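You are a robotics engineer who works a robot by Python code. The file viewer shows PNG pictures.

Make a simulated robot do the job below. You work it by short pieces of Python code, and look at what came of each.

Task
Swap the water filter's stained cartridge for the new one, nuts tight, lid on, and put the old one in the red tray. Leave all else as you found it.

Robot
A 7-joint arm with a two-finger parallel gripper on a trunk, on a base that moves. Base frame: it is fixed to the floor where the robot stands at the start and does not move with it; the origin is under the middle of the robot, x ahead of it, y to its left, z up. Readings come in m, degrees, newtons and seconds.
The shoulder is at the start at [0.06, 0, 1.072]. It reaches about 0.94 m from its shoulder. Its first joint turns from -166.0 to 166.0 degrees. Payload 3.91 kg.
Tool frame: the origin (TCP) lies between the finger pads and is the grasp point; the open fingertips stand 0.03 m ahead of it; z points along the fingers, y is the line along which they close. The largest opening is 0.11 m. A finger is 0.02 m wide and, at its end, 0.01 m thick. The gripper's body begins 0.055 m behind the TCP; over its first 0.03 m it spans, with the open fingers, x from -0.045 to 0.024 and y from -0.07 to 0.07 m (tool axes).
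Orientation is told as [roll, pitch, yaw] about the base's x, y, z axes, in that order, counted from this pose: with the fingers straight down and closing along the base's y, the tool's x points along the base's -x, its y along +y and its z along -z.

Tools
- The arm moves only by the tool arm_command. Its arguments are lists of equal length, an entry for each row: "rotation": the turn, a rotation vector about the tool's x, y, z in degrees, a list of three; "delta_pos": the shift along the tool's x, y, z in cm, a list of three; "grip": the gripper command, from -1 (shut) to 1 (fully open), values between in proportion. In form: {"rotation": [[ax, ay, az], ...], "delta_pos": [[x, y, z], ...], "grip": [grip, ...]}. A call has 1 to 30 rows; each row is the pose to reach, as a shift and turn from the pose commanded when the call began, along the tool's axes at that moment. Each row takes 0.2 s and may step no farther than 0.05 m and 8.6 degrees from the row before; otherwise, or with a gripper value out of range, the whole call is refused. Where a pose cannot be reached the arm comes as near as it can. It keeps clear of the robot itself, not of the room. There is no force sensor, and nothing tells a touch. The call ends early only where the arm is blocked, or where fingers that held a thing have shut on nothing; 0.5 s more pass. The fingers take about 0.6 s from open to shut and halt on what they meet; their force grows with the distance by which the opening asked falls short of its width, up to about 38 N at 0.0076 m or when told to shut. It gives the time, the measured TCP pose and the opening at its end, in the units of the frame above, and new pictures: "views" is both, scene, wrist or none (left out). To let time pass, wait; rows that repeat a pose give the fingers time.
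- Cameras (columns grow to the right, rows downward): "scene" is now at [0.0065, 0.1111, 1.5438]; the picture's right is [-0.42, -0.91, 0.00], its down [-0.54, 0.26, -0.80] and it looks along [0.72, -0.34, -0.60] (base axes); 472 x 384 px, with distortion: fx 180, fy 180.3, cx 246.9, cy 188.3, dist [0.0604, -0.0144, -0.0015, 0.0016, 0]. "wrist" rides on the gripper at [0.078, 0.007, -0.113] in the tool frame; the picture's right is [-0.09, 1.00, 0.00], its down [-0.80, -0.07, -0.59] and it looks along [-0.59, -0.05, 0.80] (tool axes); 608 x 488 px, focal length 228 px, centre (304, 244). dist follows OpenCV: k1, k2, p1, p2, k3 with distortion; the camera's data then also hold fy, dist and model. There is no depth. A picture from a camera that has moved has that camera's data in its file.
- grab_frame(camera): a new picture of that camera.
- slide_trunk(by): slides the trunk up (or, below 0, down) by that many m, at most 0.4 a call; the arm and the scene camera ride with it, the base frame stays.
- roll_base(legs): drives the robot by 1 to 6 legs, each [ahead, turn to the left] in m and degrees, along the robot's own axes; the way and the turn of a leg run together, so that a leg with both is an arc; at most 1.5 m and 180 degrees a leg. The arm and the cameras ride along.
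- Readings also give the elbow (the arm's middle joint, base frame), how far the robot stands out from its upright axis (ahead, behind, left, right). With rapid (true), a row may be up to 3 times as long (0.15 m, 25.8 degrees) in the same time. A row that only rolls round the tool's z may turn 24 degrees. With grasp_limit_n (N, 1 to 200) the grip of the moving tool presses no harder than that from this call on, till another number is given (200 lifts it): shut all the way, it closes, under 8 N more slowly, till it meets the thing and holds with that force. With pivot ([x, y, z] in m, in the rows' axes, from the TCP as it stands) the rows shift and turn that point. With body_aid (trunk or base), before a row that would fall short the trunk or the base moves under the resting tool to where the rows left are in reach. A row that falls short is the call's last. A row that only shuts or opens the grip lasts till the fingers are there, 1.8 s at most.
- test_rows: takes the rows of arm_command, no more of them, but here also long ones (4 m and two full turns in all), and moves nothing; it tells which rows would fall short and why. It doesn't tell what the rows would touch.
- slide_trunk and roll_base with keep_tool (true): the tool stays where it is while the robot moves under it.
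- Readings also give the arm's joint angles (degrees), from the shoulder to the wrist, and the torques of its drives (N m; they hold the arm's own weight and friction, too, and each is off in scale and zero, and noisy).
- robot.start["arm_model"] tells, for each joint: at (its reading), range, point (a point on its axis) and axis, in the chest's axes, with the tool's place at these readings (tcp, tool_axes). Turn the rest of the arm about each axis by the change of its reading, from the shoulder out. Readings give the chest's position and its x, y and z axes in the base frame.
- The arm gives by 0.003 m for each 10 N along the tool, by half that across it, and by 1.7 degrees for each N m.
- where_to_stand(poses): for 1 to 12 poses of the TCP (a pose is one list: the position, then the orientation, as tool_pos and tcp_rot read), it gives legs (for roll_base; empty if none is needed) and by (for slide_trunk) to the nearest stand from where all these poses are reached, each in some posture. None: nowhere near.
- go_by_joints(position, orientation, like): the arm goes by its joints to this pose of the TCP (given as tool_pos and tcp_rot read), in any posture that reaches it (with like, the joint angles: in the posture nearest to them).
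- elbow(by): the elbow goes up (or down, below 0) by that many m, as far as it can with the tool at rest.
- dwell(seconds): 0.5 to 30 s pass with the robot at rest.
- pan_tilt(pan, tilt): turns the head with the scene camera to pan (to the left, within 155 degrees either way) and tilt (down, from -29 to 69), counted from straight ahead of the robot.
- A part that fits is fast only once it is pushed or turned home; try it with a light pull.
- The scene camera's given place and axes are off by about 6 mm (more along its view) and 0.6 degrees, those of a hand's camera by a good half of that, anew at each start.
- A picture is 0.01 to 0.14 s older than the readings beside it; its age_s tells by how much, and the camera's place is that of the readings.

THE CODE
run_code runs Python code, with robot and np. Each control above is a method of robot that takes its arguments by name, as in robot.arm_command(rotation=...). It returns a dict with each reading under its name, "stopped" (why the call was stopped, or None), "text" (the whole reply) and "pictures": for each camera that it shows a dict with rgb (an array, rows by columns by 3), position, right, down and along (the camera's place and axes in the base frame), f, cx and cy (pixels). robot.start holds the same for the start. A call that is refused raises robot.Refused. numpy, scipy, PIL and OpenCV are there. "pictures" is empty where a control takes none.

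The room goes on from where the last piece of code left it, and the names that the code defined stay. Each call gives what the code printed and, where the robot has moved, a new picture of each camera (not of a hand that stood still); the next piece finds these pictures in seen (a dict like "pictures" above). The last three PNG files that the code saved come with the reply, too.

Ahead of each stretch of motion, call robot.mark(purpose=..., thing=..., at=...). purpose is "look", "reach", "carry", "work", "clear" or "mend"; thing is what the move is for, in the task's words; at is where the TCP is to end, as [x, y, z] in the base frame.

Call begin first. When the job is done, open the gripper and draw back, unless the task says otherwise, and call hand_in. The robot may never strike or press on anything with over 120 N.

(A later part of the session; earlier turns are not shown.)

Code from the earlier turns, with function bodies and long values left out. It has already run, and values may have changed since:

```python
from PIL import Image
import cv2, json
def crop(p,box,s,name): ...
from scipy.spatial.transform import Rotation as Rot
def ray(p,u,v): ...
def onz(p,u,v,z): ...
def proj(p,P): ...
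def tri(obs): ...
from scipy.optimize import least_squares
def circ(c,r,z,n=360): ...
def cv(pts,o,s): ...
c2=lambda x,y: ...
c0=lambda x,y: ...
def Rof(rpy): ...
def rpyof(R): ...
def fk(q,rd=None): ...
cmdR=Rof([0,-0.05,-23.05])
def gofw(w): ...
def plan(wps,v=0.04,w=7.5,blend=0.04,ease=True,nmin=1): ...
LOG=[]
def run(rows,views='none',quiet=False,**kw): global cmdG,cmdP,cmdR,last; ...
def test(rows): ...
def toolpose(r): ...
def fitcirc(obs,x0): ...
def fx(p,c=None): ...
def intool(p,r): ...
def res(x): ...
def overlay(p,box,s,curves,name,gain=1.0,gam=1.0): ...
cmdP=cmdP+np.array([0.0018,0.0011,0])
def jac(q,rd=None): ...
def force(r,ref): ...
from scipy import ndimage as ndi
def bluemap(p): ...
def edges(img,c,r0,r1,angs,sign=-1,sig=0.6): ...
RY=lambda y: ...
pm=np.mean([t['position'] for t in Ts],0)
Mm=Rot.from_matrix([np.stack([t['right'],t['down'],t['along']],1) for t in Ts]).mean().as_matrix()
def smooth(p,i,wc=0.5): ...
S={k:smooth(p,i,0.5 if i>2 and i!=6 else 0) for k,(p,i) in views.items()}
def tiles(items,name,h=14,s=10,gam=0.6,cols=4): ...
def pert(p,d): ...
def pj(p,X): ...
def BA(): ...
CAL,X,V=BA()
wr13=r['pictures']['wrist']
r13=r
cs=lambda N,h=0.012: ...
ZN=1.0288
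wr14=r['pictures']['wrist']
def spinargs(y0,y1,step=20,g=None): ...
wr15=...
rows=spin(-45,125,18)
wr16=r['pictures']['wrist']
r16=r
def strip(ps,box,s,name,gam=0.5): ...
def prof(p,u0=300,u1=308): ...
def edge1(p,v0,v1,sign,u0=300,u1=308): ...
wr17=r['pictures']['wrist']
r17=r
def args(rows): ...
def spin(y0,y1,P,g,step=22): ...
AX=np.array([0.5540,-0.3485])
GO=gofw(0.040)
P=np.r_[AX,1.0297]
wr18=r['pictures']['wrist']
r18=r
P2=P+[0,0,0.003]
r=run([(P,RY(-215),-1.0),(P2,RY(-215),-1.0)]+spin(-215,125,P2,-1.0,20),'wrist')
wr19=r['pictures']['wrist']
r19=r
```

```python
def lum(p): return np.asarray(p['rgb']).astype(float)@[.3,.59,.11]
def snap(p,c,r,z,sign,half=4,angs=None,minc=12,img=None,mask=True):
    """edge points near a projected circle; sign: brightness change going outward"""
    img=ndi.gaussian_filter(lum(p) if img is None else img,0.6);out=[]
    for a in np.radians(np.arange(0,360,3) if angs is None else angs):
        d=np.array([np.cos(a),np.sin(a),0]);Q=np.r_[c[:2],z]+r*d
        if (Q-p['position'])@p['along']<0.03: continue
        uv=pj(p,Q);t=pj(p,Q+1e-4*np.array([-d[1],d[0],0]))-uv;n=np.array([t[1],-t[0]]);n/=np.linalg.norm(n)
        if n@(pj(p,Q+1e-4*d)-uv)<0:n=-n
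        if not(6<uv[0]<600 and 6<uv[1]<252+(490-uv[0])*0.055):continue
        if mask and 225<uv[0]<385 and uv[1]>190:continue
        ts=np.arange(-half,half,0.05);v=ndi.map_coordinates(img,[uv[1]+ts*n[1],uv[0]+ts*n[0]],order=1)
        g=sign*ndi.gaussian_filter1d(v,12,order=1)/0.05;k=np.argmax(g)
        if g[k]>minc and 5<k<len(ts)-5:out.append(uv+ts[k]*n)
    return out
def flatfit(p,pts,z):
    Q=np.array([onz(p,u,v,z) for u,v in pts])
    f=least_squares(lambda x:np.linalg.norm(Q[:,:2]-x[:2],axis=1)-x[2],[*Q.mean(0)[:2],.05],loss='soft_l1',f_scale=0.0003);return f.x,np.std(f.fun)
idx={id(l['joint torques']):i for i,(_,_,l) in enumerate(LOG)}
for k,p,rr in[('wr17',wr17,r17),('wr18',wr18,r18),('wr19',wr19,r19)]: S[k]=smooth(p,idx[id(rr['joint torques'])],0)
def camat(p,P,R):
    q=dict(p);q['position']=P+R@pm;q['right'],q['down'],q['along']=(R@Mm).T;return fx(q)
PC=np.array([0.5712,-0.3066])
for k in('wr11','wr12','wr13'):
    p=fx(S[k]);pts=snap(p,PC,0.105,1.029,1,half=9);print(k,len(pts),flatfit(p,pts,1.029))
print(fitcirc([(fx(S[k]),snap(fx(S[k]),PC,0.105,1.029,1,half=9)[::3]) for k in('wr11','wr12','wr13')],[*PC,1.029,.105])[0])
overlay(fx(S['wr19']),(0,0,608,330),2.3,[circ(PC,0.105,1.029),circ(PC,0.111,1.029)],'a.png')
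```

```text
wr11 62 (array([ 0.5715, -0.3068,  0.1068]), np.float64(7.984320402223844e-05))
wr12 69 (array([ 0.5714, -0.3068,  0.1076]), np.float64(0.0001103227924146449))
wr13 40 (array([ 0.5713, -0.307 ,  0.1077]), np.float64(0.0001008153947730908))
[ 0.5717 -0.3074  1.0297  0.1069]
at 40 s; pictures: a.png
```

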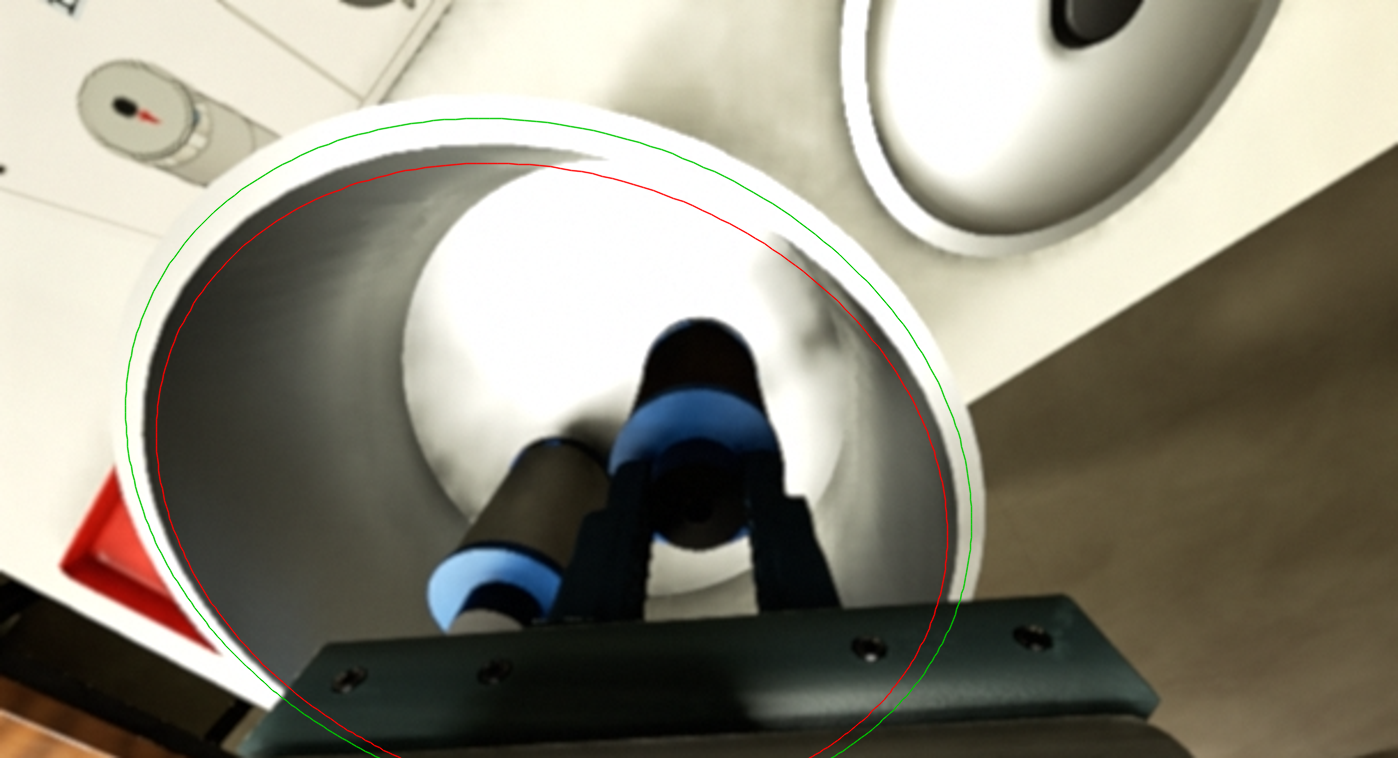

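```python
PC=np.array([0.5714,-0.3069]);ZR=1.0297;RR=0.1069
def locate(p,P,R):
    q=camat(p,P,R);pts=snap(q,PC,RR,ZR,1,half=6)
    def res(d):
        q=camat(p,P+d,R);Q=np.array([onz(q,u,v,ZR) for u,v in pts]);return np.linalg.norm(Q[:,:2]-PC,axis=1)-RR
    f=least_squares(res,np.zeros(3),loss='soft_l1',f_scale=0.0002,x_scale=1e-3,gtol=1e-15,xtol=1e-12);return P+f.x,camat(p,P+f.x,R),len(pts)
for k,y in[('wr11',-55),('wr12',-205),('wr13',-205),('wr14',-205),('wr15',-44.8),('wr16',125.4),('wr17',125.4),('wr18',-215.2),('wr19',125.1)]:
    P_,q,n=locate(S[k],S[k]['P'],RY(y));V[k]=q
    msg=''
    if k>'wr12':
        out=[]
        for v,rad in((edge1(q,160,176,1),0.0275),(edge1(q,184,196,-1),0.014),(edge1(q,230,245,1),-0.014)):
            o,d=ray(q,303.5,v);xt=RY(y)[:,0];t=(np.r_[AX,0]@xt+rad-o@xt)/(d@xt);out.append((o+t*d)[2])
        msg=np.array(out)
    print(k,P_,n,msg)
```

```text
wr11 [ 0.5395 -0.3755  1.1259] 62 
wr12 [ 0.5524 -0.3485  1.0696] 72 
wr13 [ 0.5529 -0.3476  1.03  ] 55 [0.9989 0.998  1.0153]
wr14 [ 0.5528 -0.3479  1.0292] 55 [0.9984 0.9979 1.0153]
wr15 [ 0.5547 -0.3493  1.0298] 33 [0.9984 0.9976 1.015 ]
wr16 [ 0.5532 -0.3475  1.0305] 54 [0.9993 0.9989 1.0155]
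wr17 [ 0.5532 -0.3475  1.0305] 54 [0.9992 0.9988 1.0156]
wr18 [ 0.5531 -0.3481  1.0295] 65 [0.999  0.9984 1.016 ]
wr19 [ 0.5533 -0.3476  1.0305] 54 [0.9991 0.9997 1.0171]
at 40 s; pictures: none, as the robot has not moved
```

```python
def heights(q,y,ax):
    out=[]
    for v,rad in((edge1(q,158,176,1),0.0275),(edge1(q,182,198,-1),0.014),(edge1(q,230,247,1),-0.014)):
        o,d=ray(q,303.5,v);xt=RY(y)[:,0];t=(np.r_[ax,0]@xt+rad-o@xt)/(d@xt);out.append((o+t*d)[2])
    return np.array(out)
STR=[]
def report(r):
    y=r['tcp_rot'][2];p=r['pictures']['wrist'];P_,q,n=locate(p,np.array(r['tool_pos']),RY(y));print('   by rim',P_,n,'cap,nut lo,nut hi',heights(q,y,AX));STR.append((r,P_,q));return P_
def unscrew(z):
    P=np.r_[AX,z]
    r=run([(P,RY(125),-1.0),(P,RY(125),GO)]+spin(125,-215,P,GO,23),'wrist');report(r)
    assert not r['stopped']
    P2=P+[0,0,0.0035]
    r=run([(P,RY(-215),-1.0),(P2,RY(-215),-1.0)]+spin(-215,125,P2,-1.0,22),'wrist');report(r)
    print(force(r,r16));return r
r=unscrew(1.0308);wr20=r['pictures']['wrist']
strip([wr16,wr19,wr20],(270,130,340,250),7,'a.png')
```

```text
t 44.6 stop None pos [0.5523, -0.3479, 1.0301] rot [0.0, -0.1, 144.8] w 0.0401 err mm [-1.7  0.6 -0.7] deg [ 0.1  0.1 -0.2]
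   q [-11.0, 15.1, -36.4, 118.0, 11.5, 50.4, 160.2] tau [0.08, -11.86, -0.91, -7.59, 0.24, 0.1, -0.3] chest z 1.0693
   by rim [ 0.5524 -0.348   1.0301] 65 cap,nut lo,nut hi [0.9993 0.9897 1.0166]
t 49.0 stop None pos [0.5536, -0.3479, 1.0309] rot [0.1, -0.1, 125.4] w 0.0278 err mm [-0.4  0.6 -3.4] deg [0.  0.1 0.4]
   q [32.4, 12.7, 13.2, 117.8, -3.9, 49.9, -165.5] tau [1.59, -17.43, -0.07, -10.81, -0.34, -0.26, -0.24] chest z 1.0693
   by rim [ 0.5533 -0.3476  1.0311] 54 cap,nut lo,nut hi [0.9979 0.9999 1.0171]
[ -1.3186   3.4875 -16.8302]
at 49 s; pictures: scene, wrist, a.png
```

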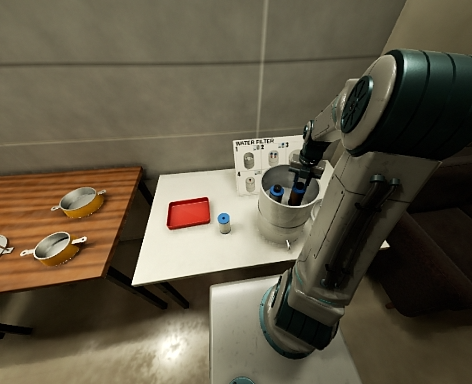

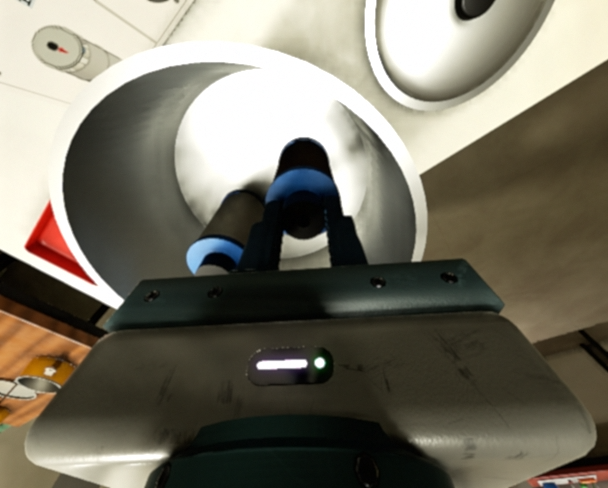

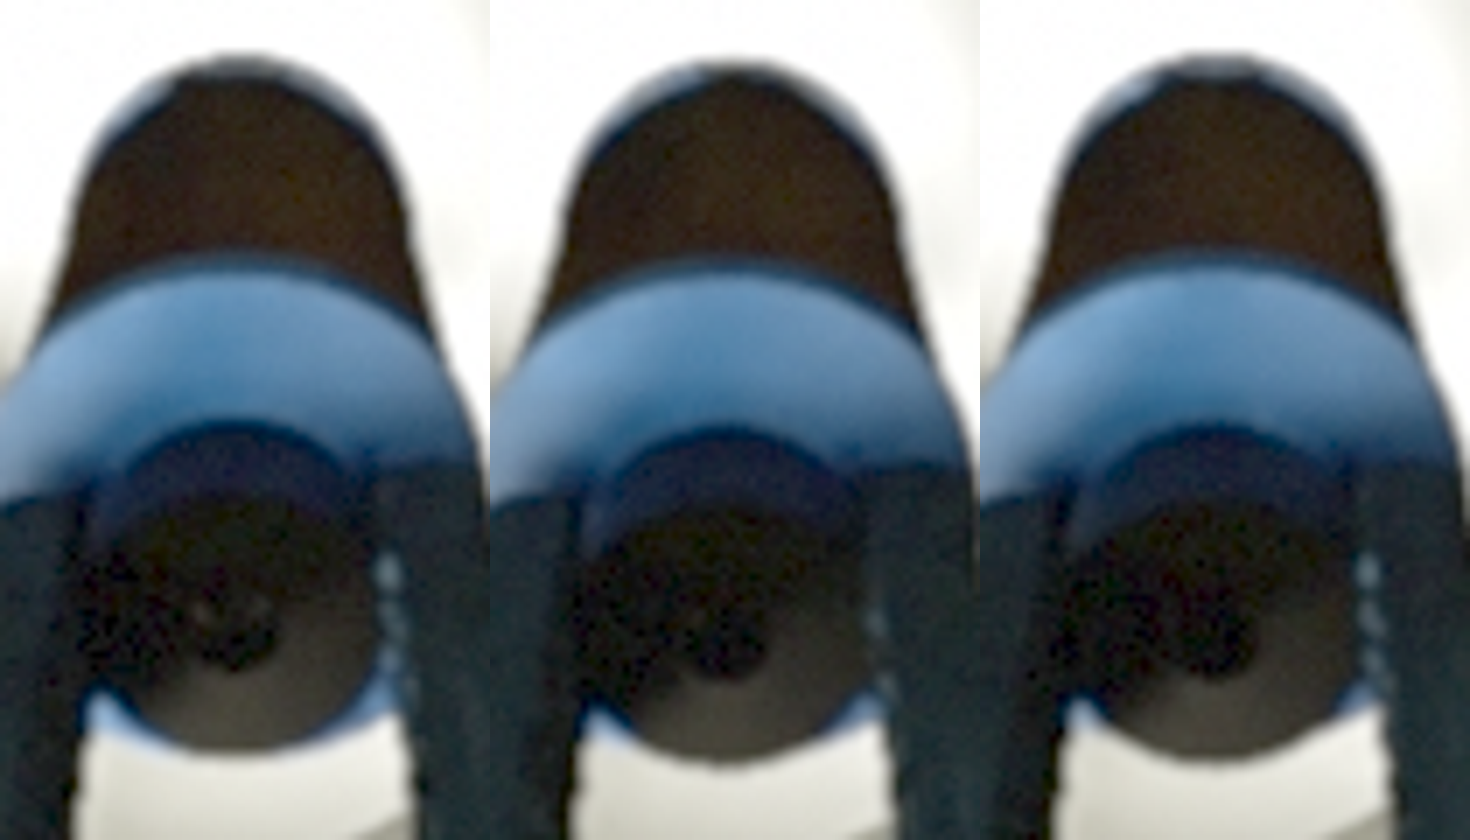

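```python
r=unscrew(1.0318);wr21=r['pictures']['wrist']
strip([wr16,wr20,wr21],(270,130,340,250),7,'a.png')
```

```text
t 53.2 stop None pos [0.5536, -0.3484, 1.0311] rot [0.1, -0.3, 144.9] w 0.0396 err mm [-0.4  0.1 -0.7] deg [ 0.1  0.3 -0.1]
   q [-11.8, 15.2, -37.2, 117.7, 11.6, 50.9, 160.2] tau [0.18, -12.95, -1.41, -6.9, 0.06, -0.13, -0.24] chest z 1.0693
   by rim [ 0.5529 -0.3481  1.0314] 65 cap,nut lo,nut hi [0.9992 0.9904 1.0178]
t 57.6 stop None pos [0.5542, -0.3487, 1.0348] rot [0.3, -0.3, 125.2] w 0.0269 err mm [ 0.2 -0.2 -0.5] deg [0.1 0.4 0.2]
   q [31.6, 12.5, 12.3, 117.4, -3.7, 50.7, -165.5] tau [0.05, -14.12, 0.35, -7.49, 0.14, 0.04, -0.18] chest z 1.0693
   by rim [ 0.553  -0.3484  1.0343] 53 cap,nut lo,nut hi [0.9987 1.0023 1.0197]
[-2.0522  0.322  -8.0221]
at 58 s; pictures: scene, wrist, a.png
```

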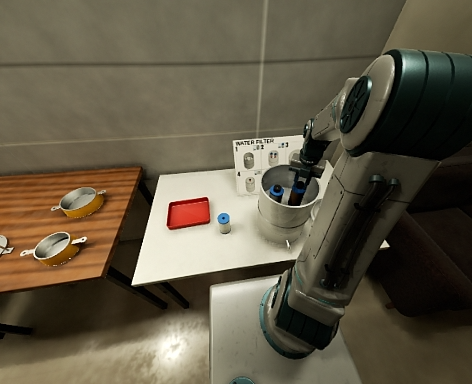

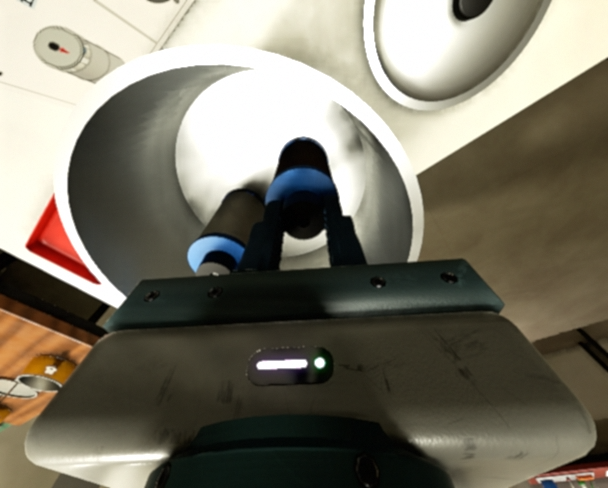

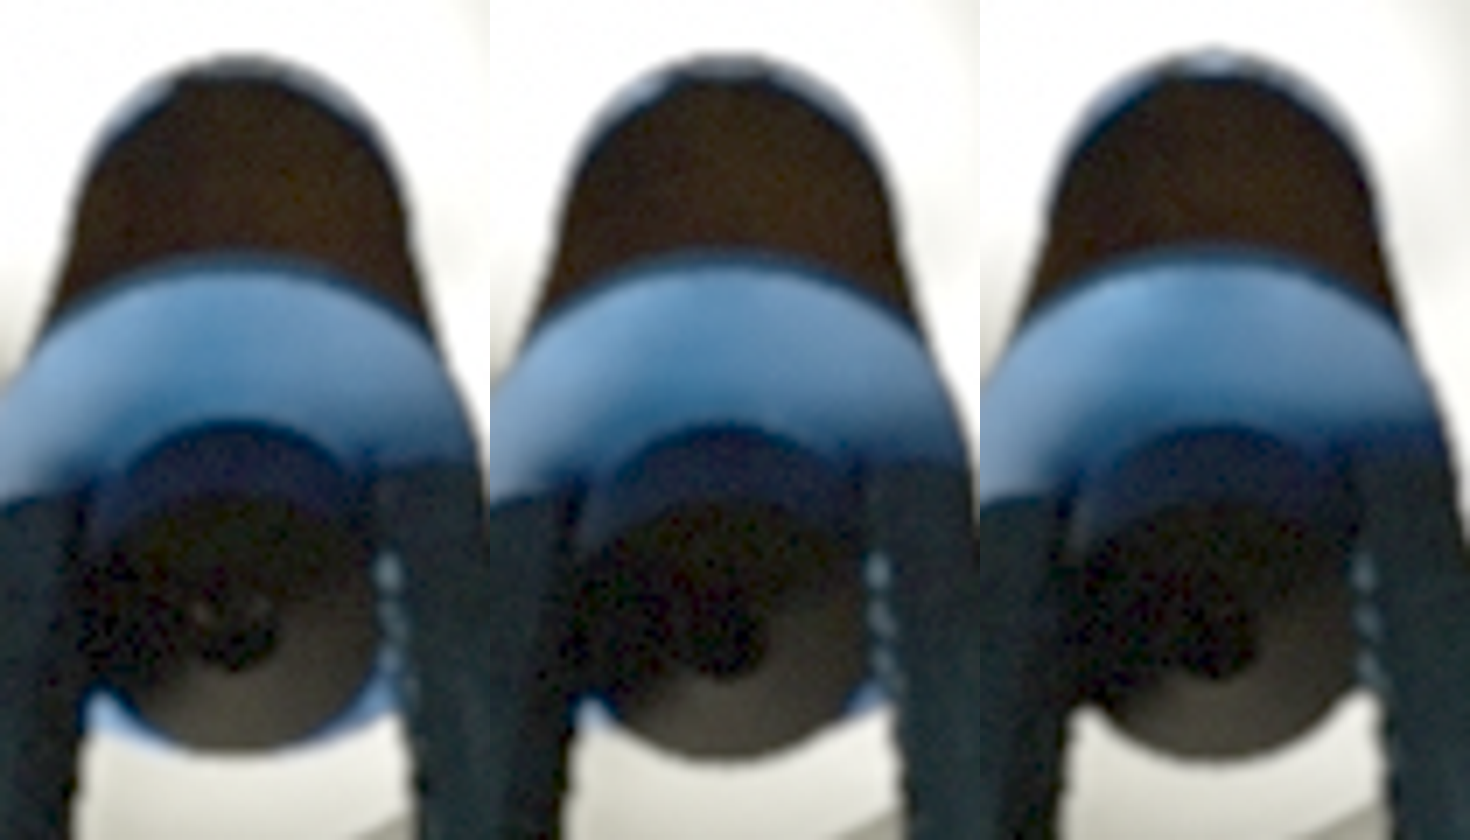

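```python
r21=r
robot.mark(purpose="carry",thing="nut of the stained cartridge",at=[*AX,1.085])
r=run([(np.r_[AX,1.0375],RY(125),-1.0),(np.r_[AX,1.040],RY(125),-1.0)],'wrist');report(r);print(force(r,r21))
if r['tool_pos'][2]>1.038:
    r=run(plan([([*AX,1.062],RY(125),None)],v=0.008),'both');report(r);print(force(r,r21))
wr22=r['pictures']['wrist']
strip([wr21,wr22],(260,120,350,260),7,'a.png')
```

```text
t 58.2 stop None pos [0.5548, -0.3492, 1.0399] rot [0.2, -0.3, 124.9] w 0.0269 err mm [ 0.8 -0.7 -0.1] deg [ 0.1  0.3 -0.1]
   q [31.7, 12.1, 12.3, 117.0, -3.5, 51.4, -165.5] tau [0.16, -13.21, 0.91, -7.51, 0.24, 0.05, -0.24] chest z 1.0693
   by rim [ 0.5532 -0.3483  1.039 ] 54 cap,nut lo,nut hi [0.9975 1.0064 1.0243]
[-0.4271 -0.4073  0.6415]
t 59.3 stop None pos [0.5534, -0.3486, 1.0623] rot [0.2, -0.3, 124.9] w 0.0267 err mm [-0.6 -0.1  0.3] deg [ 0.1  0.3 -0.1]
   q [31.9, 10.3, 12.5, 115.3, -2.9, 54.9, -166.0] tau [0.03, -13.08, 0.86, -7.85, 0.07, 0.02, -0.24] chest z 1.0693
   by rim [ 0.5527 -0.3477  1.0615] 62 cap,nut lo,nut hi [1.0171 1.0319 1.0481]
[-0.2217  0.1645  0.1355]
at 59 s; pictures: scene, wrist, a.png
```

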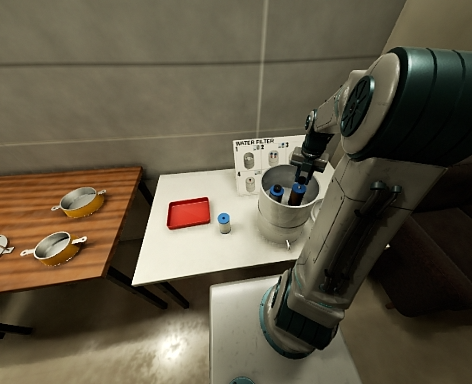

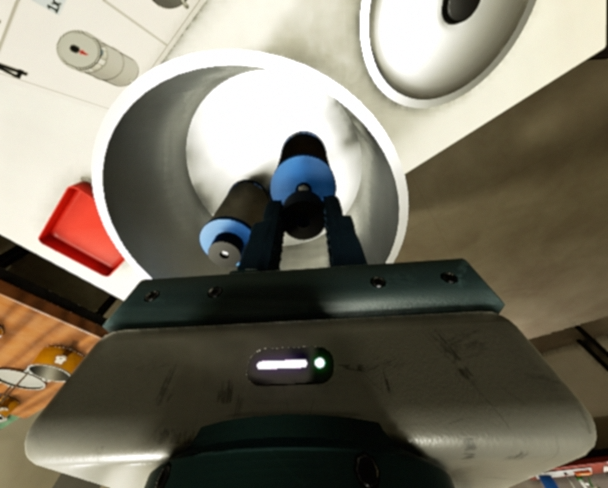

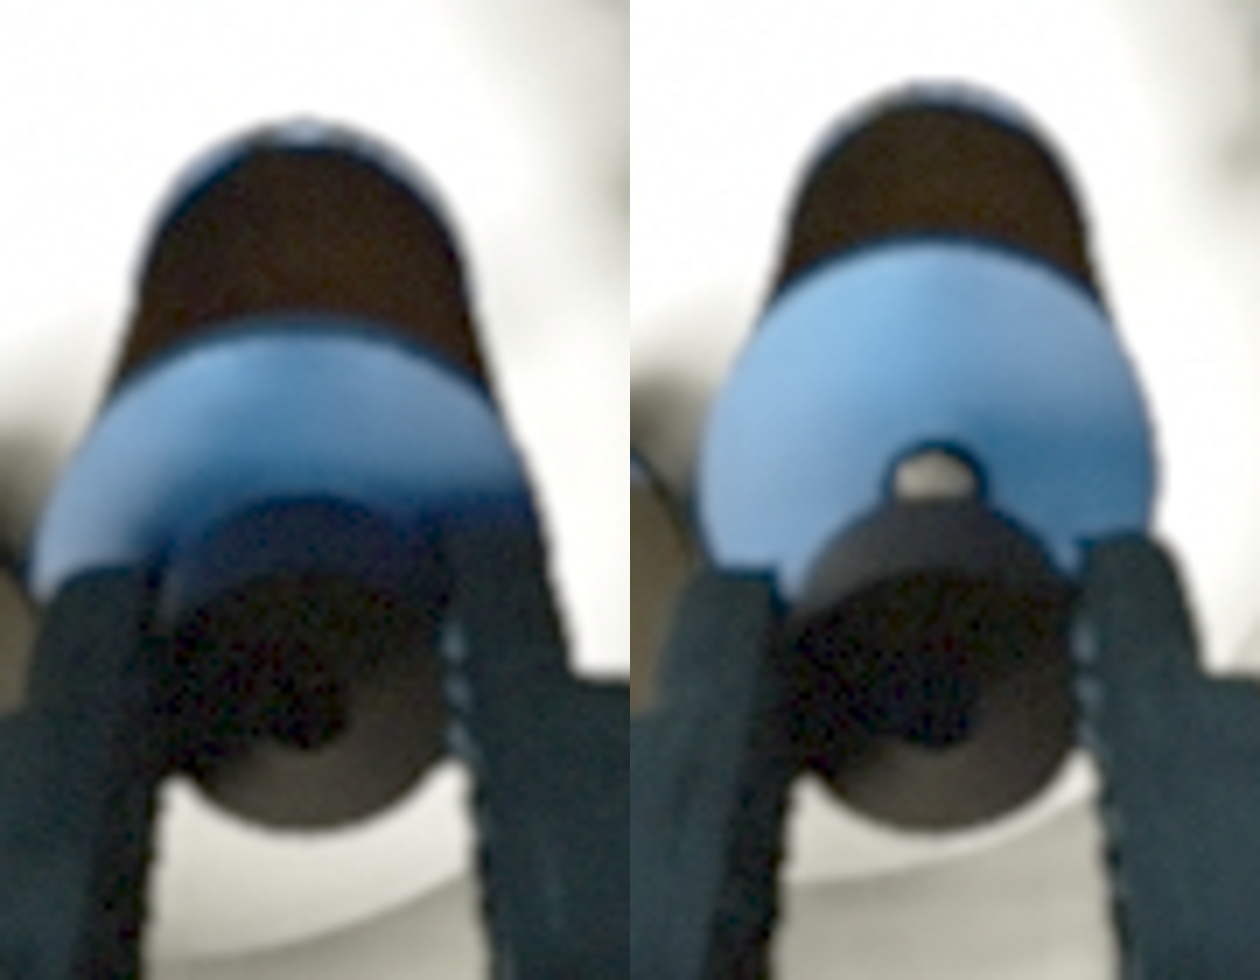

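```python
NT=[0.625,0.065]
robot.mark(purpose="carry",thing="nut of the stained cartridge",at=NT+[0.770])
rows=plan([([*AX,1.10],RY(125),None),([0.615,0.02,1.10],RY(85),None),(NT+[0.90],RY(67),None),(NT+[0.787],RY(67),None)],v=0.044,blend=0.07)
test(rows)
r=run(rows,'both');ref=r;wr23=r['pictures']['wrist'];S['wr23']=smooth(wr23,len(LOG)-1)
if not r['stopped']:
    r=run(plan([(NT+[0.7695],RY(67),None)],v=0.008),'wrist');print(force(r,ref));wr24=r['pictures']['wrist']
    strip([wr23,wr24],(260,150,350,260),7,'a.png',gam=0.8)
```

```text
every row is in reach
t 63.4 stop None pos [0.6239, 0.0648, 0.7861] rot [-0.2, 0.2, 67.0] w 0.0267 err mm [-1.1 -0.2 -0.9] deg [-0.3 -0.1  0. ]
   q [-31.1, 43.2, 13.0, 126.5, -39.5, 14.2, -10.7] tau [0.2, -18.55, 1.8, -2.34, 0.23, 0.09, -0.28] chest z 1.0723
t 64.3 stop None pos [0.6249, 0.066, 0.7697] rot [-0.2, 0.2, 67.0] w 0.0267 err mm [-0.1  1.   0.2] deg [-0.3 -0.1  0. ]
   q [-33.3, 45.5, 10.6, 125.8, -40.2, 11.9, -9.6] tau [-0.48, -16.1, 1.02, -2.0, 0.08, -0.08, -0.22] chest z 1.0724
[-0.9673 -0.3198  8.0746]
at 64 s; pictures: scene, wrist, a.png
```

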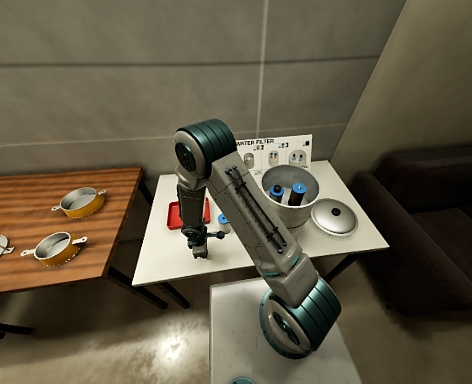

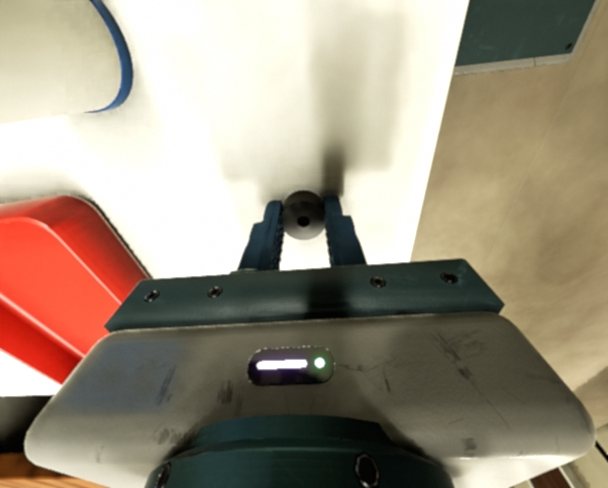

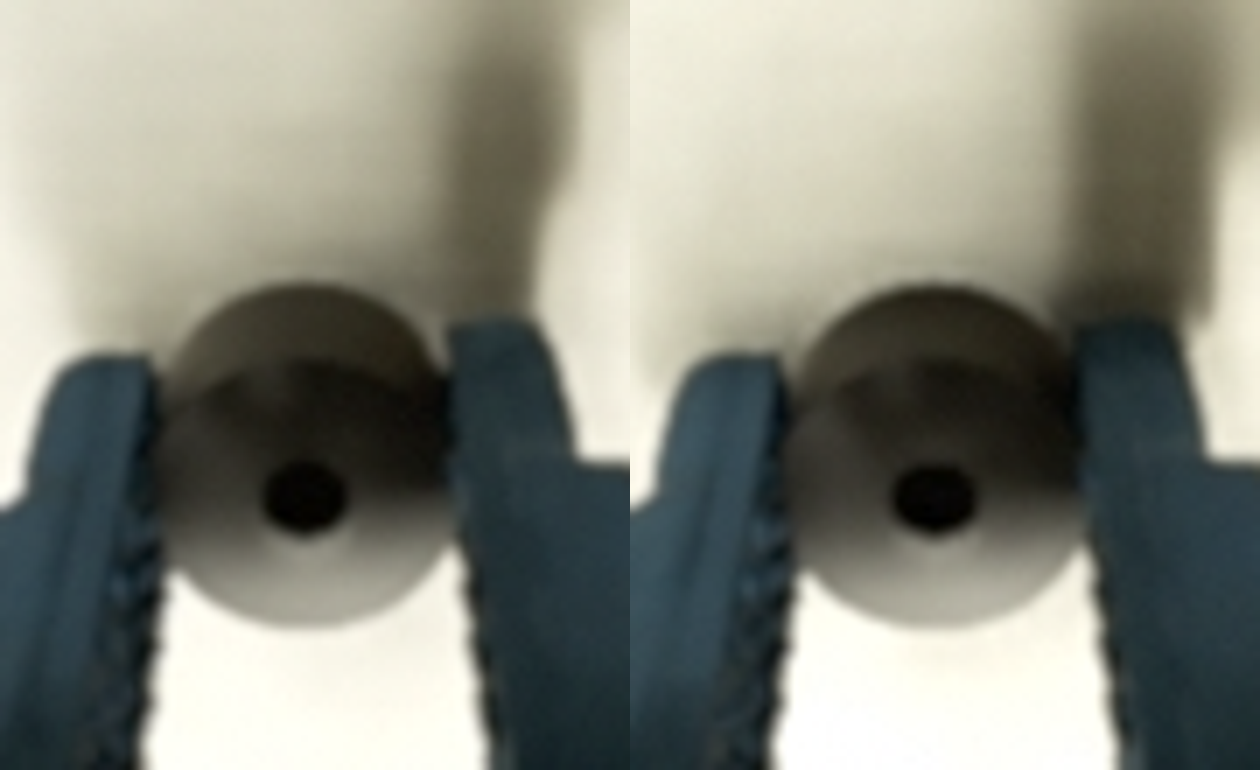

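```python
robot.mark(purpose="clear",thing="nut of the stained cartridge",at=NT+[0.82])
r=run([(cmdP.copy(),cmdR,gofw(0.045))],'wrist');wr25=r['pictures']['wrist'];print(force(r,ref));S['wr25']=smooth(wr25,len(LOG)-1)
robot.mark(purpose="reach",thing="stained cartridge",at=[*AX,0.992])
rows=plan([(NT+[0.90],RY(67),gofw(0.055)),([0.615,0.02,1.11],RY(67),gofw(0.078)),([*AX,1.11],RY(67),None),([*AX,1.06],RY(67),None)],v=0.044,blend=0.07)
r=run(rows,'both');wr26=r['pictures']['wrist'];S['wr26']=smooth(wr26,len(LOG)-1);r26=r
P_,V['wr26'],n=locate(wr26,cmdP,cmdR);print(P_,n)
strip([wr24,wr25],(260,150,350,260),7,'a.png',gam=0.8)
overlay(V['wr26'],(255,120,355,260),8,[circ(AX,0.0275,0.998),circ(AX,0.004,1.012),circ(AX,0.0275,0.898)],'b.png',gam=0.6)
```

```text
t 64.9 stop None pos [0.625, 0.0662, 0.7695] rot [-0.1, 0.1, 67.1] w 0.0445 err mm [0.  1.2 0. ] deg [-0.1 -0.1  0.1]
   q [-33.1, 45.6, 10.7, 125.8, -40.2, 11.9, -9.7] tau [-0.05, -17.39, 1.48, -2.25, 0.16, 0.03, -0.29] chest z 1.0722
[-0.4627 -0.0826  3.5994]
t 69.2 stop None pos [0.5534, -0.3483, 1.0604] rot [-0.2, 0.2, 67.1] w 0.0788 err mm [-0.6  0.2  0.4] deg [-0.3 -0.1  0.1]
   q [28.9, 10.3, 8.9, 115.8, -2.0, 54.0, -109.0] tau [-0.37, -13.76, 0.31, -7.33, 0.1, -0.02, -0.2] chest z 1.0723
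[ 0.5524 -0.3481  1.0595] 44
at 69 s; pictures: scene, wrist, a.png, b.png
```

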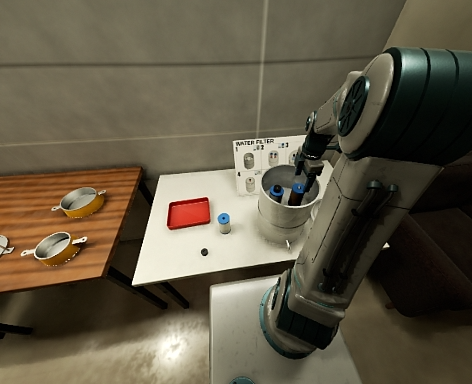

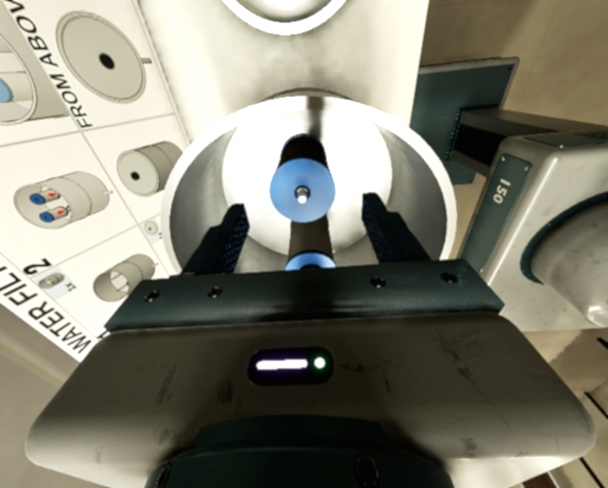

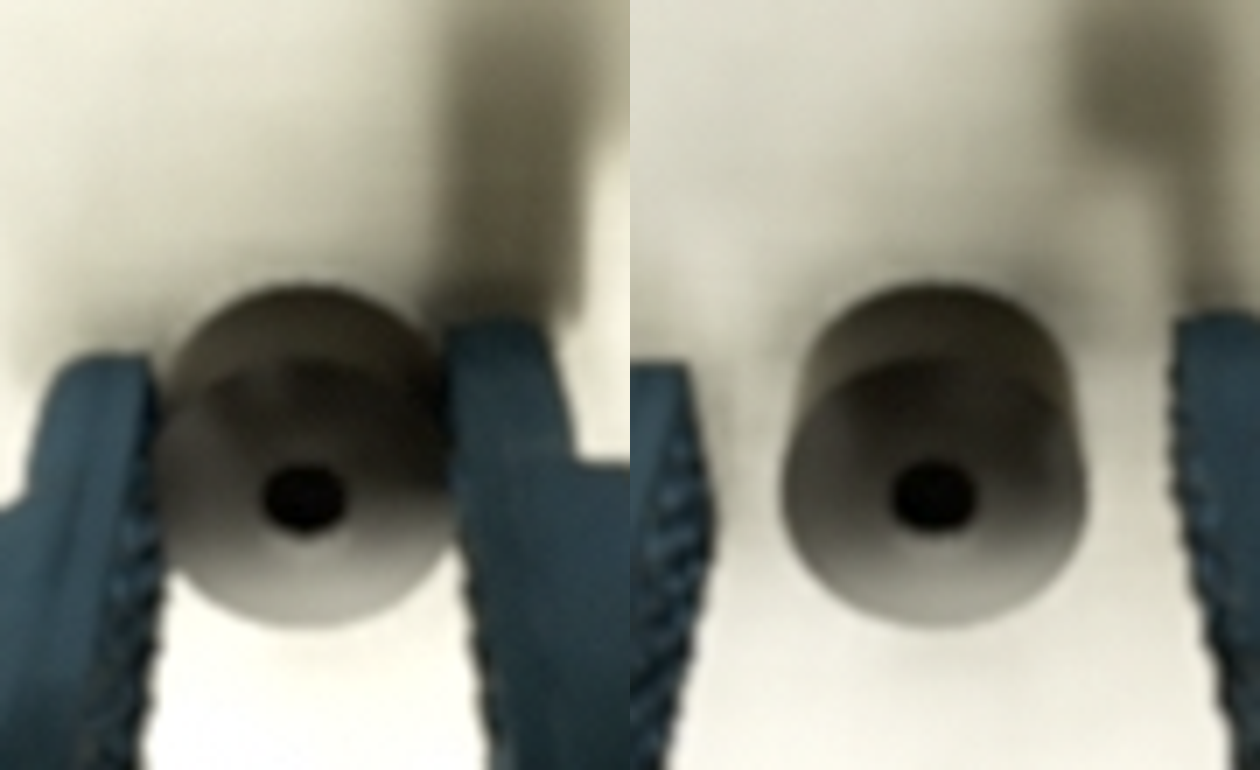

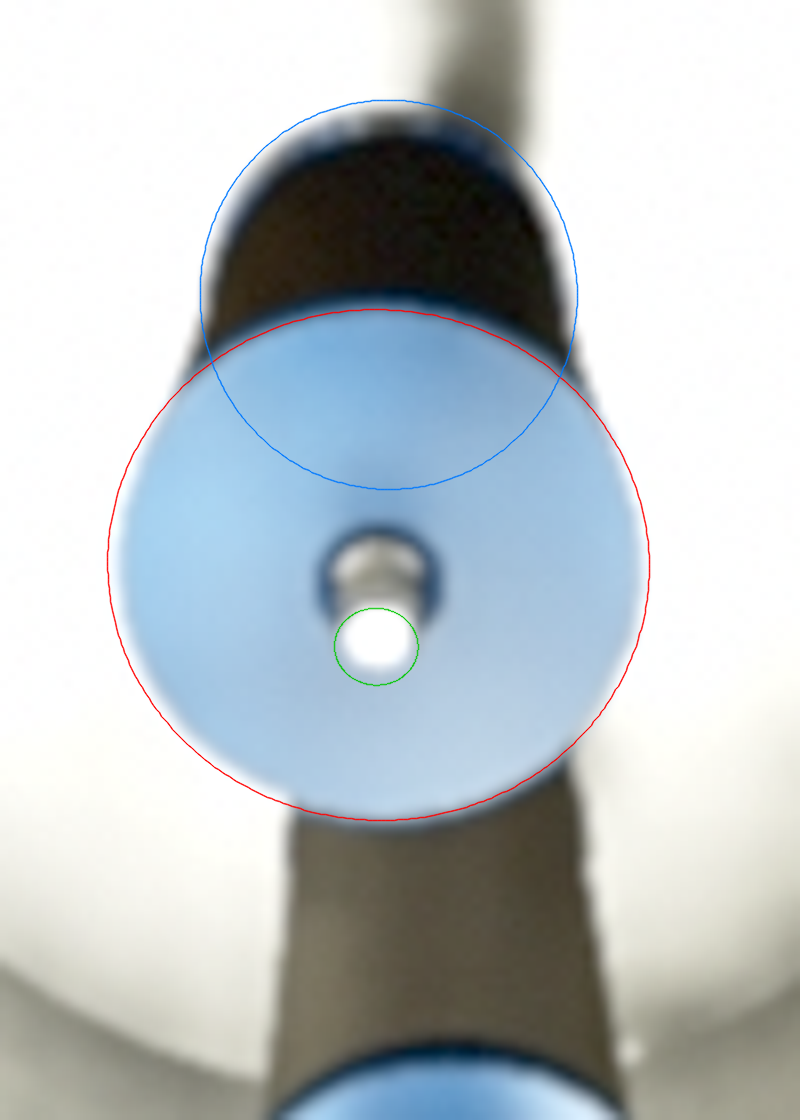

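```python
ZC=0.997
r=run(plan([([*AX,ZC],RY(67),gofw(0.070))],v=0.018),'wrist');wr27=r['pictures']['wrist'];ref=r;S['wr27']=smooth(wr27,len(LOG)-1)
assert not r['stopped']
r=run([(cmdP.copy(),cmdR,-1.0)],'wrist');wr28=r['pictures']['wrist'];print(force(r,ref));S['wr28']=smooth(wr28,len(LOG)-1)
robot.mark(purpose="carry",thing="stained cartridge",at=[*AX,1.16])
r=run(plan([([*AX,ZC+0.007],RY(67),None)],v=0.004),'wrist');wr29=r['pictures']['wrist'];print(force(r,ref))
strip([wr27,wr28,wr29],(240,130,370,290),3.8,'a.png',gam=0.6)
```

```text
t 70.7 stop None pos [0.5525, -0.3486, 0.9962] rot [-0.1, 0.2, 67.1] w 0.0706 err mm [-1.5 -0.1 -0.8] deg [-0.2 -0.   0.1]
   q [30.9, 16.1, 11.6, 120.2, -4.6, 44.1, -106.5] tau [-1.05, -15.0, 0.52, -6.76, 0.11, -0.02, -0.24] chest z 1.0718
t 71.6 stop None pos [0.5526, -0.3488, 0.9964] rot [-0.1, 0.2, 67.1] w 0.0542 err mm [-1.4 -0.3 -0.6] deg [-0.2 -0.   0.1]
   q [30.9, 16.1, 11.6, 120.2, -4.7, 44.1, -106.5] tau [0.15, -13.76, 0.76, -6.77, 0.19, 0.05, -0.23] chest z 1.0718
[0.35   0.1122 0.8301]
t 72.7 stop None pos [0.5537, -0.3482, 1.0038] rot [-0.1, 0.2, 67.1] w 0.0542 err mm [-0.3  0.3 -0.2] deg [-0.2 -0.   0.1]
   q [31.0, 15.3, 11.7, 119.7, -4.4, 45.4, -106.7] tau [0.17, -15.21, 0.92, -7.49, 0.18, 0.1, -0.3] chest z 1.0718
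[ 0.5376 -0.0941 -2.4584]
at 73 s; pictures: scene, wrist, a.png
```

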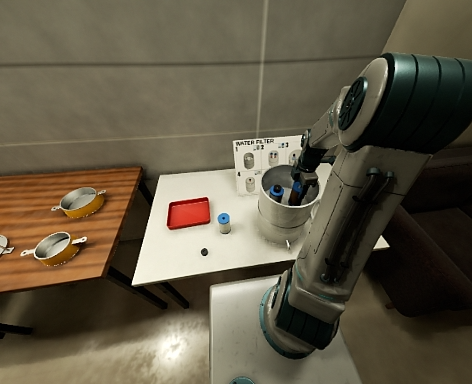

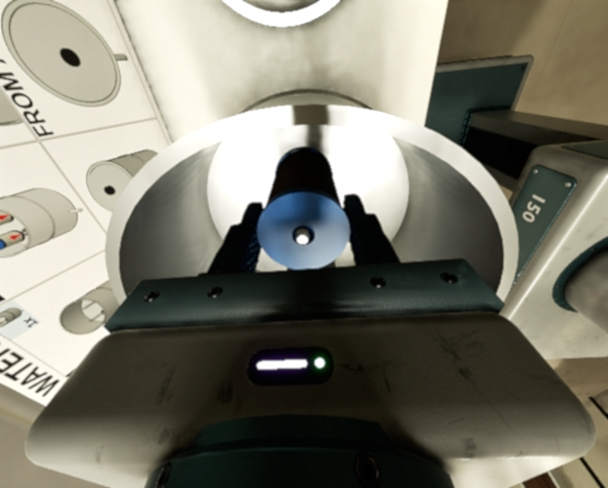

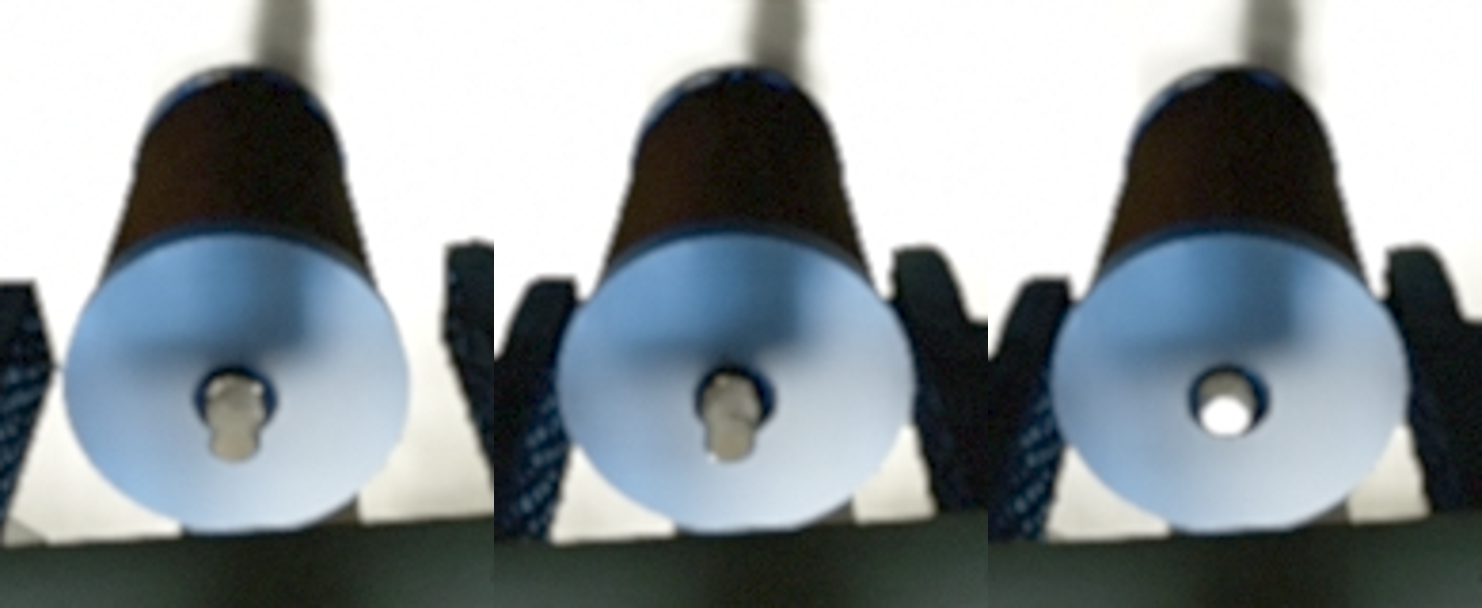

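```python
q=fx(S['wr7'])
a=np.asarray(q['rgb']).astype(float);m=(a[...,0]>a[...,1]*1.8)&(a[...,0]>90);m[:,595:]=0;m[215:]=0
lab,n=ndi.label(m);m=lab==np.argmax(np.bincount(lab[m]))
vv,uu=np.nonzero(m&~ndi.binary_erosion(m));Q=np.array([onz(q,u,v,0.755) for u,v in zip(uu,vv)])
rect=cv2.minAreaRect(Q[:,:2].astype(np.float32));print(rect)
TRAY=[float(rect[0][0]),float(rect[0][1])]
assert abs(TRAY[0]-0.865)<0.03 and abs(TRAY[1]-0.07)<0.03
robot.mark(purpose="carry",thing="stained cartridge",at=TRAY+[0.84])
up=[(np.r_[AX,z],RY(67),-1.0) for z in(1.014,1.032,1.054,1.078,1.102,1.126)]
sv=cmdP.copy();cmdP=up[-1][0]
rows=up+plan([([*AX,1.185],RY(67),None),([0.70,-0.15,1.175],RY(67),None),(TRAY+[1.0],RY(67),None),(TRAY+[0.86],RY(67),None)],v=0.044,blend=0.06);cmdP=sv
print(len(rows));test(rows)
r=run(rows,'both');wr30=r['pictures']['wrist'];ref=r;S['wr30']=smooth(wr30,len(LOG)-1)
```

```text
((0.854362428188324, 0.05442754924297333), (0.22131267189979553, 0.15719759464263916), 70.1433334350586)
25
every row is in reach
t 78.2 stop None pos [0.8532, 0.0561, 0.8579] rot [-0.1, 0.2, 67.1] w 0.0542 err mm [-1.2  1.7 -2.1] deg [-0.2 -0.   0.1]
   q [-21.6, 54.3, 21.0, 80.4, -22.5, 49.4, -40.8] tau [0.11, -26.45, 3.66, -7.26, 0.22, 0.03, -0.23] chest z 1.0718
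at 78 s; pictures: scene, wrist
```

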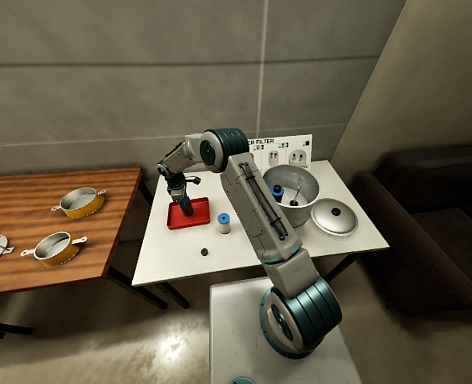

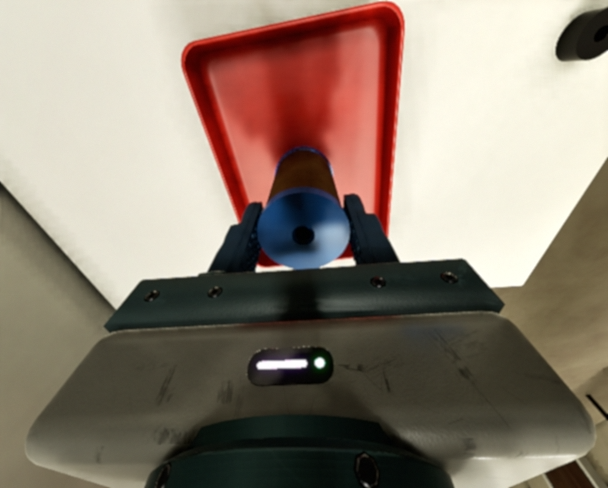

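```python
r=run(plan([(TRAY+[0.8405],RY(67),None)],v=0.008),'wrist');print(force(r,ref));wr31=r['pictures']['wrist']
strip([wr30,wr31],(240,110,370,290),5,'a.png',gam=0.7)
```

```text
t 79.2 stop None pos [0.852, 0.0553, 0.8422] rot [0.1, 0.0, 67.1] w 0.0542 err mm [-2.4  0.9  1.7] deg [0.  0.1 0.1]
   q [-21.9, 56.0, 20.5, 80.1, -22.9, 48.3, -40.6] tau [-0.58, -22.99, 2.69, -5.7, 0.08, -0.53, -0.22] chest z 1.072
[-2.4868 -0.7988  8.3888]
at 79 s; pictures: scene, wrist, a.png
```

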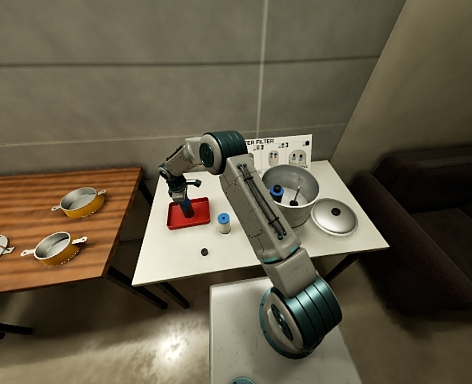

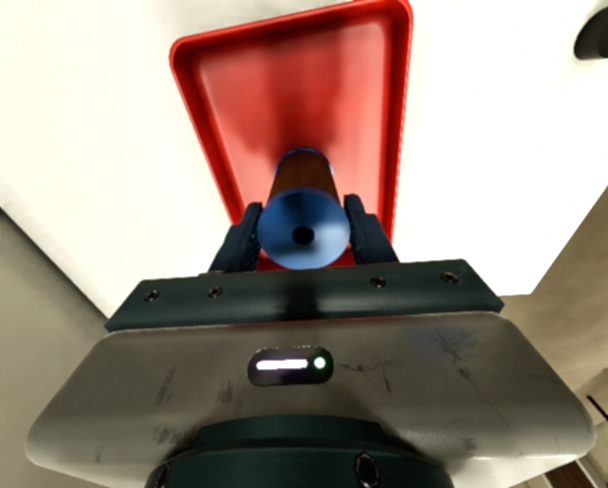

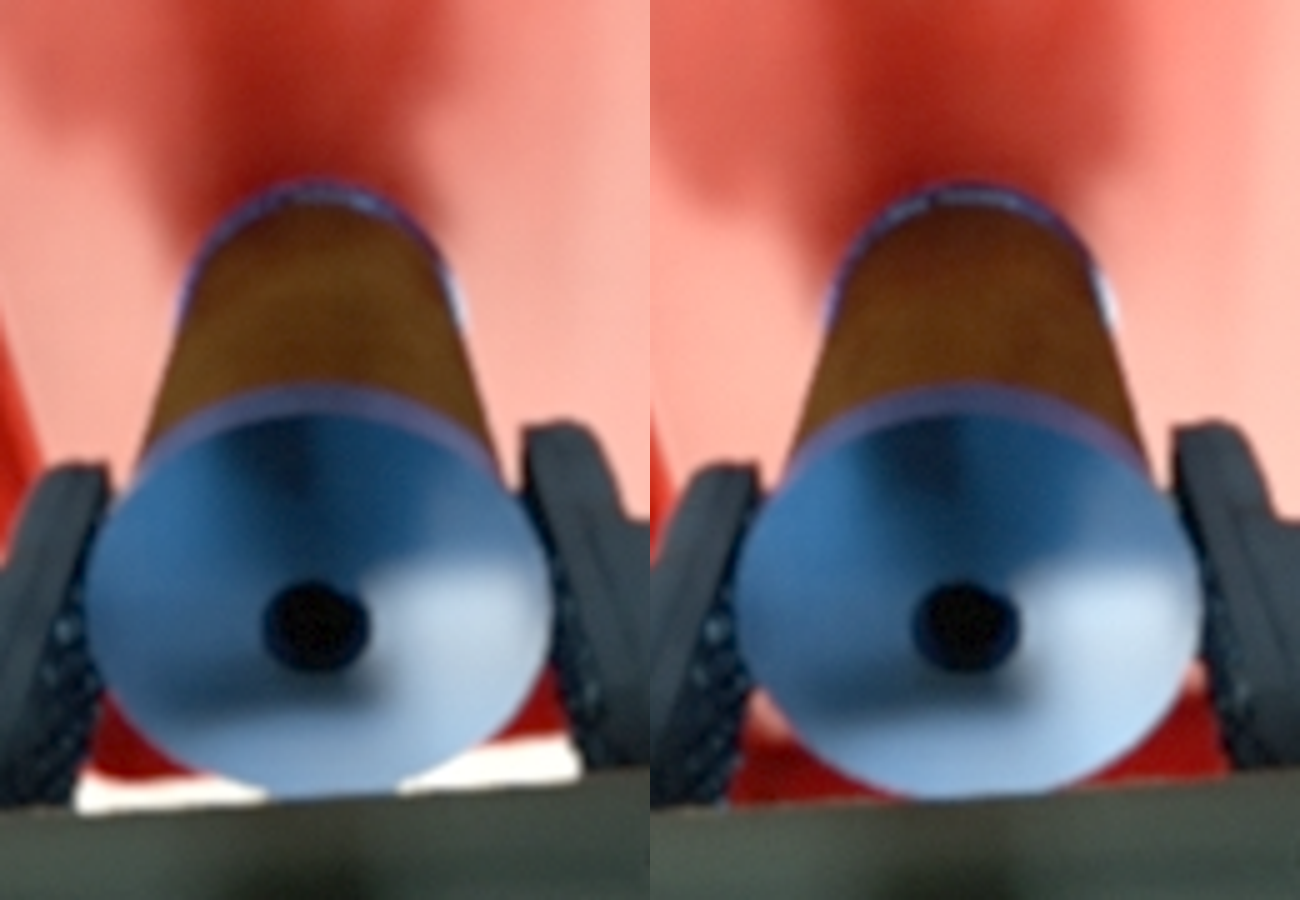

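```python
robot.mark(purpose="clear",thing="stained cartridge",at=TRAY+[0.92])
r=run([(cmdP+[-0.0005,0,0.0015],cmdR,-1.0),(cmdP+[-0.0005,0,0.0015],cmdR,gofw(0.078))],'wrist')
NCX=[0.6807,-0.0638]
robot.mark(purpose="reach",thing="new cartridge",at=NCX+[0.838])
rows=plan([(TRAY+[0.925],RY(67),None),(NCX+[0.925],RY(67),None),(NCX+[0.885],RY(67),None)],v=0.036,blend=0.04)
r=run(rows,'both');wr32=r['pictures']['wrist'];S['wr32']=smooth(wr32,len(LOG)-1);ref=r
q=fx(S['wr32'])
overlay(q,(255,120,355,260),8,[circ(NCX,0.027,0.838),circ(NCX,0.0058,0.838),circ(NCX,0.027,0.737)],'b.png',gam=0.8)
```

```text
t 79.9 stop None pos [0.8531, 0.0551, 0.8414] rot [0.2, 0.0, 67.1] w 0.0774 err mm [-0.8  0.7 -0.6] deg [0.1 0.2 0.1]
   q [-21.8, 55.9, 20.5, 80.3, -22.9, 48.1, -40.6] tau [-0.7, -25.72, 2.79, -6.52, 0.06, -0.06, -0.16] chest z 1.0717
t 82.6 stop None pos [0.6783, -0.0643, 0.8848] rot [0.1, -0.1, 67.1] w 0.0774 err mm [-2.4 -0.5 -0.2] deg [0.1 0.1 0.1]
   q [-5.4, 31.9, 21.1, 121.8, -22.2, 30.1, -47.0] tau [-0.44, -17.56, 1.97, -5.02, 0.2, 0.17, -0.18] chest z 1.0718
at 83 s; pictures: scene, wrist, b.png
```

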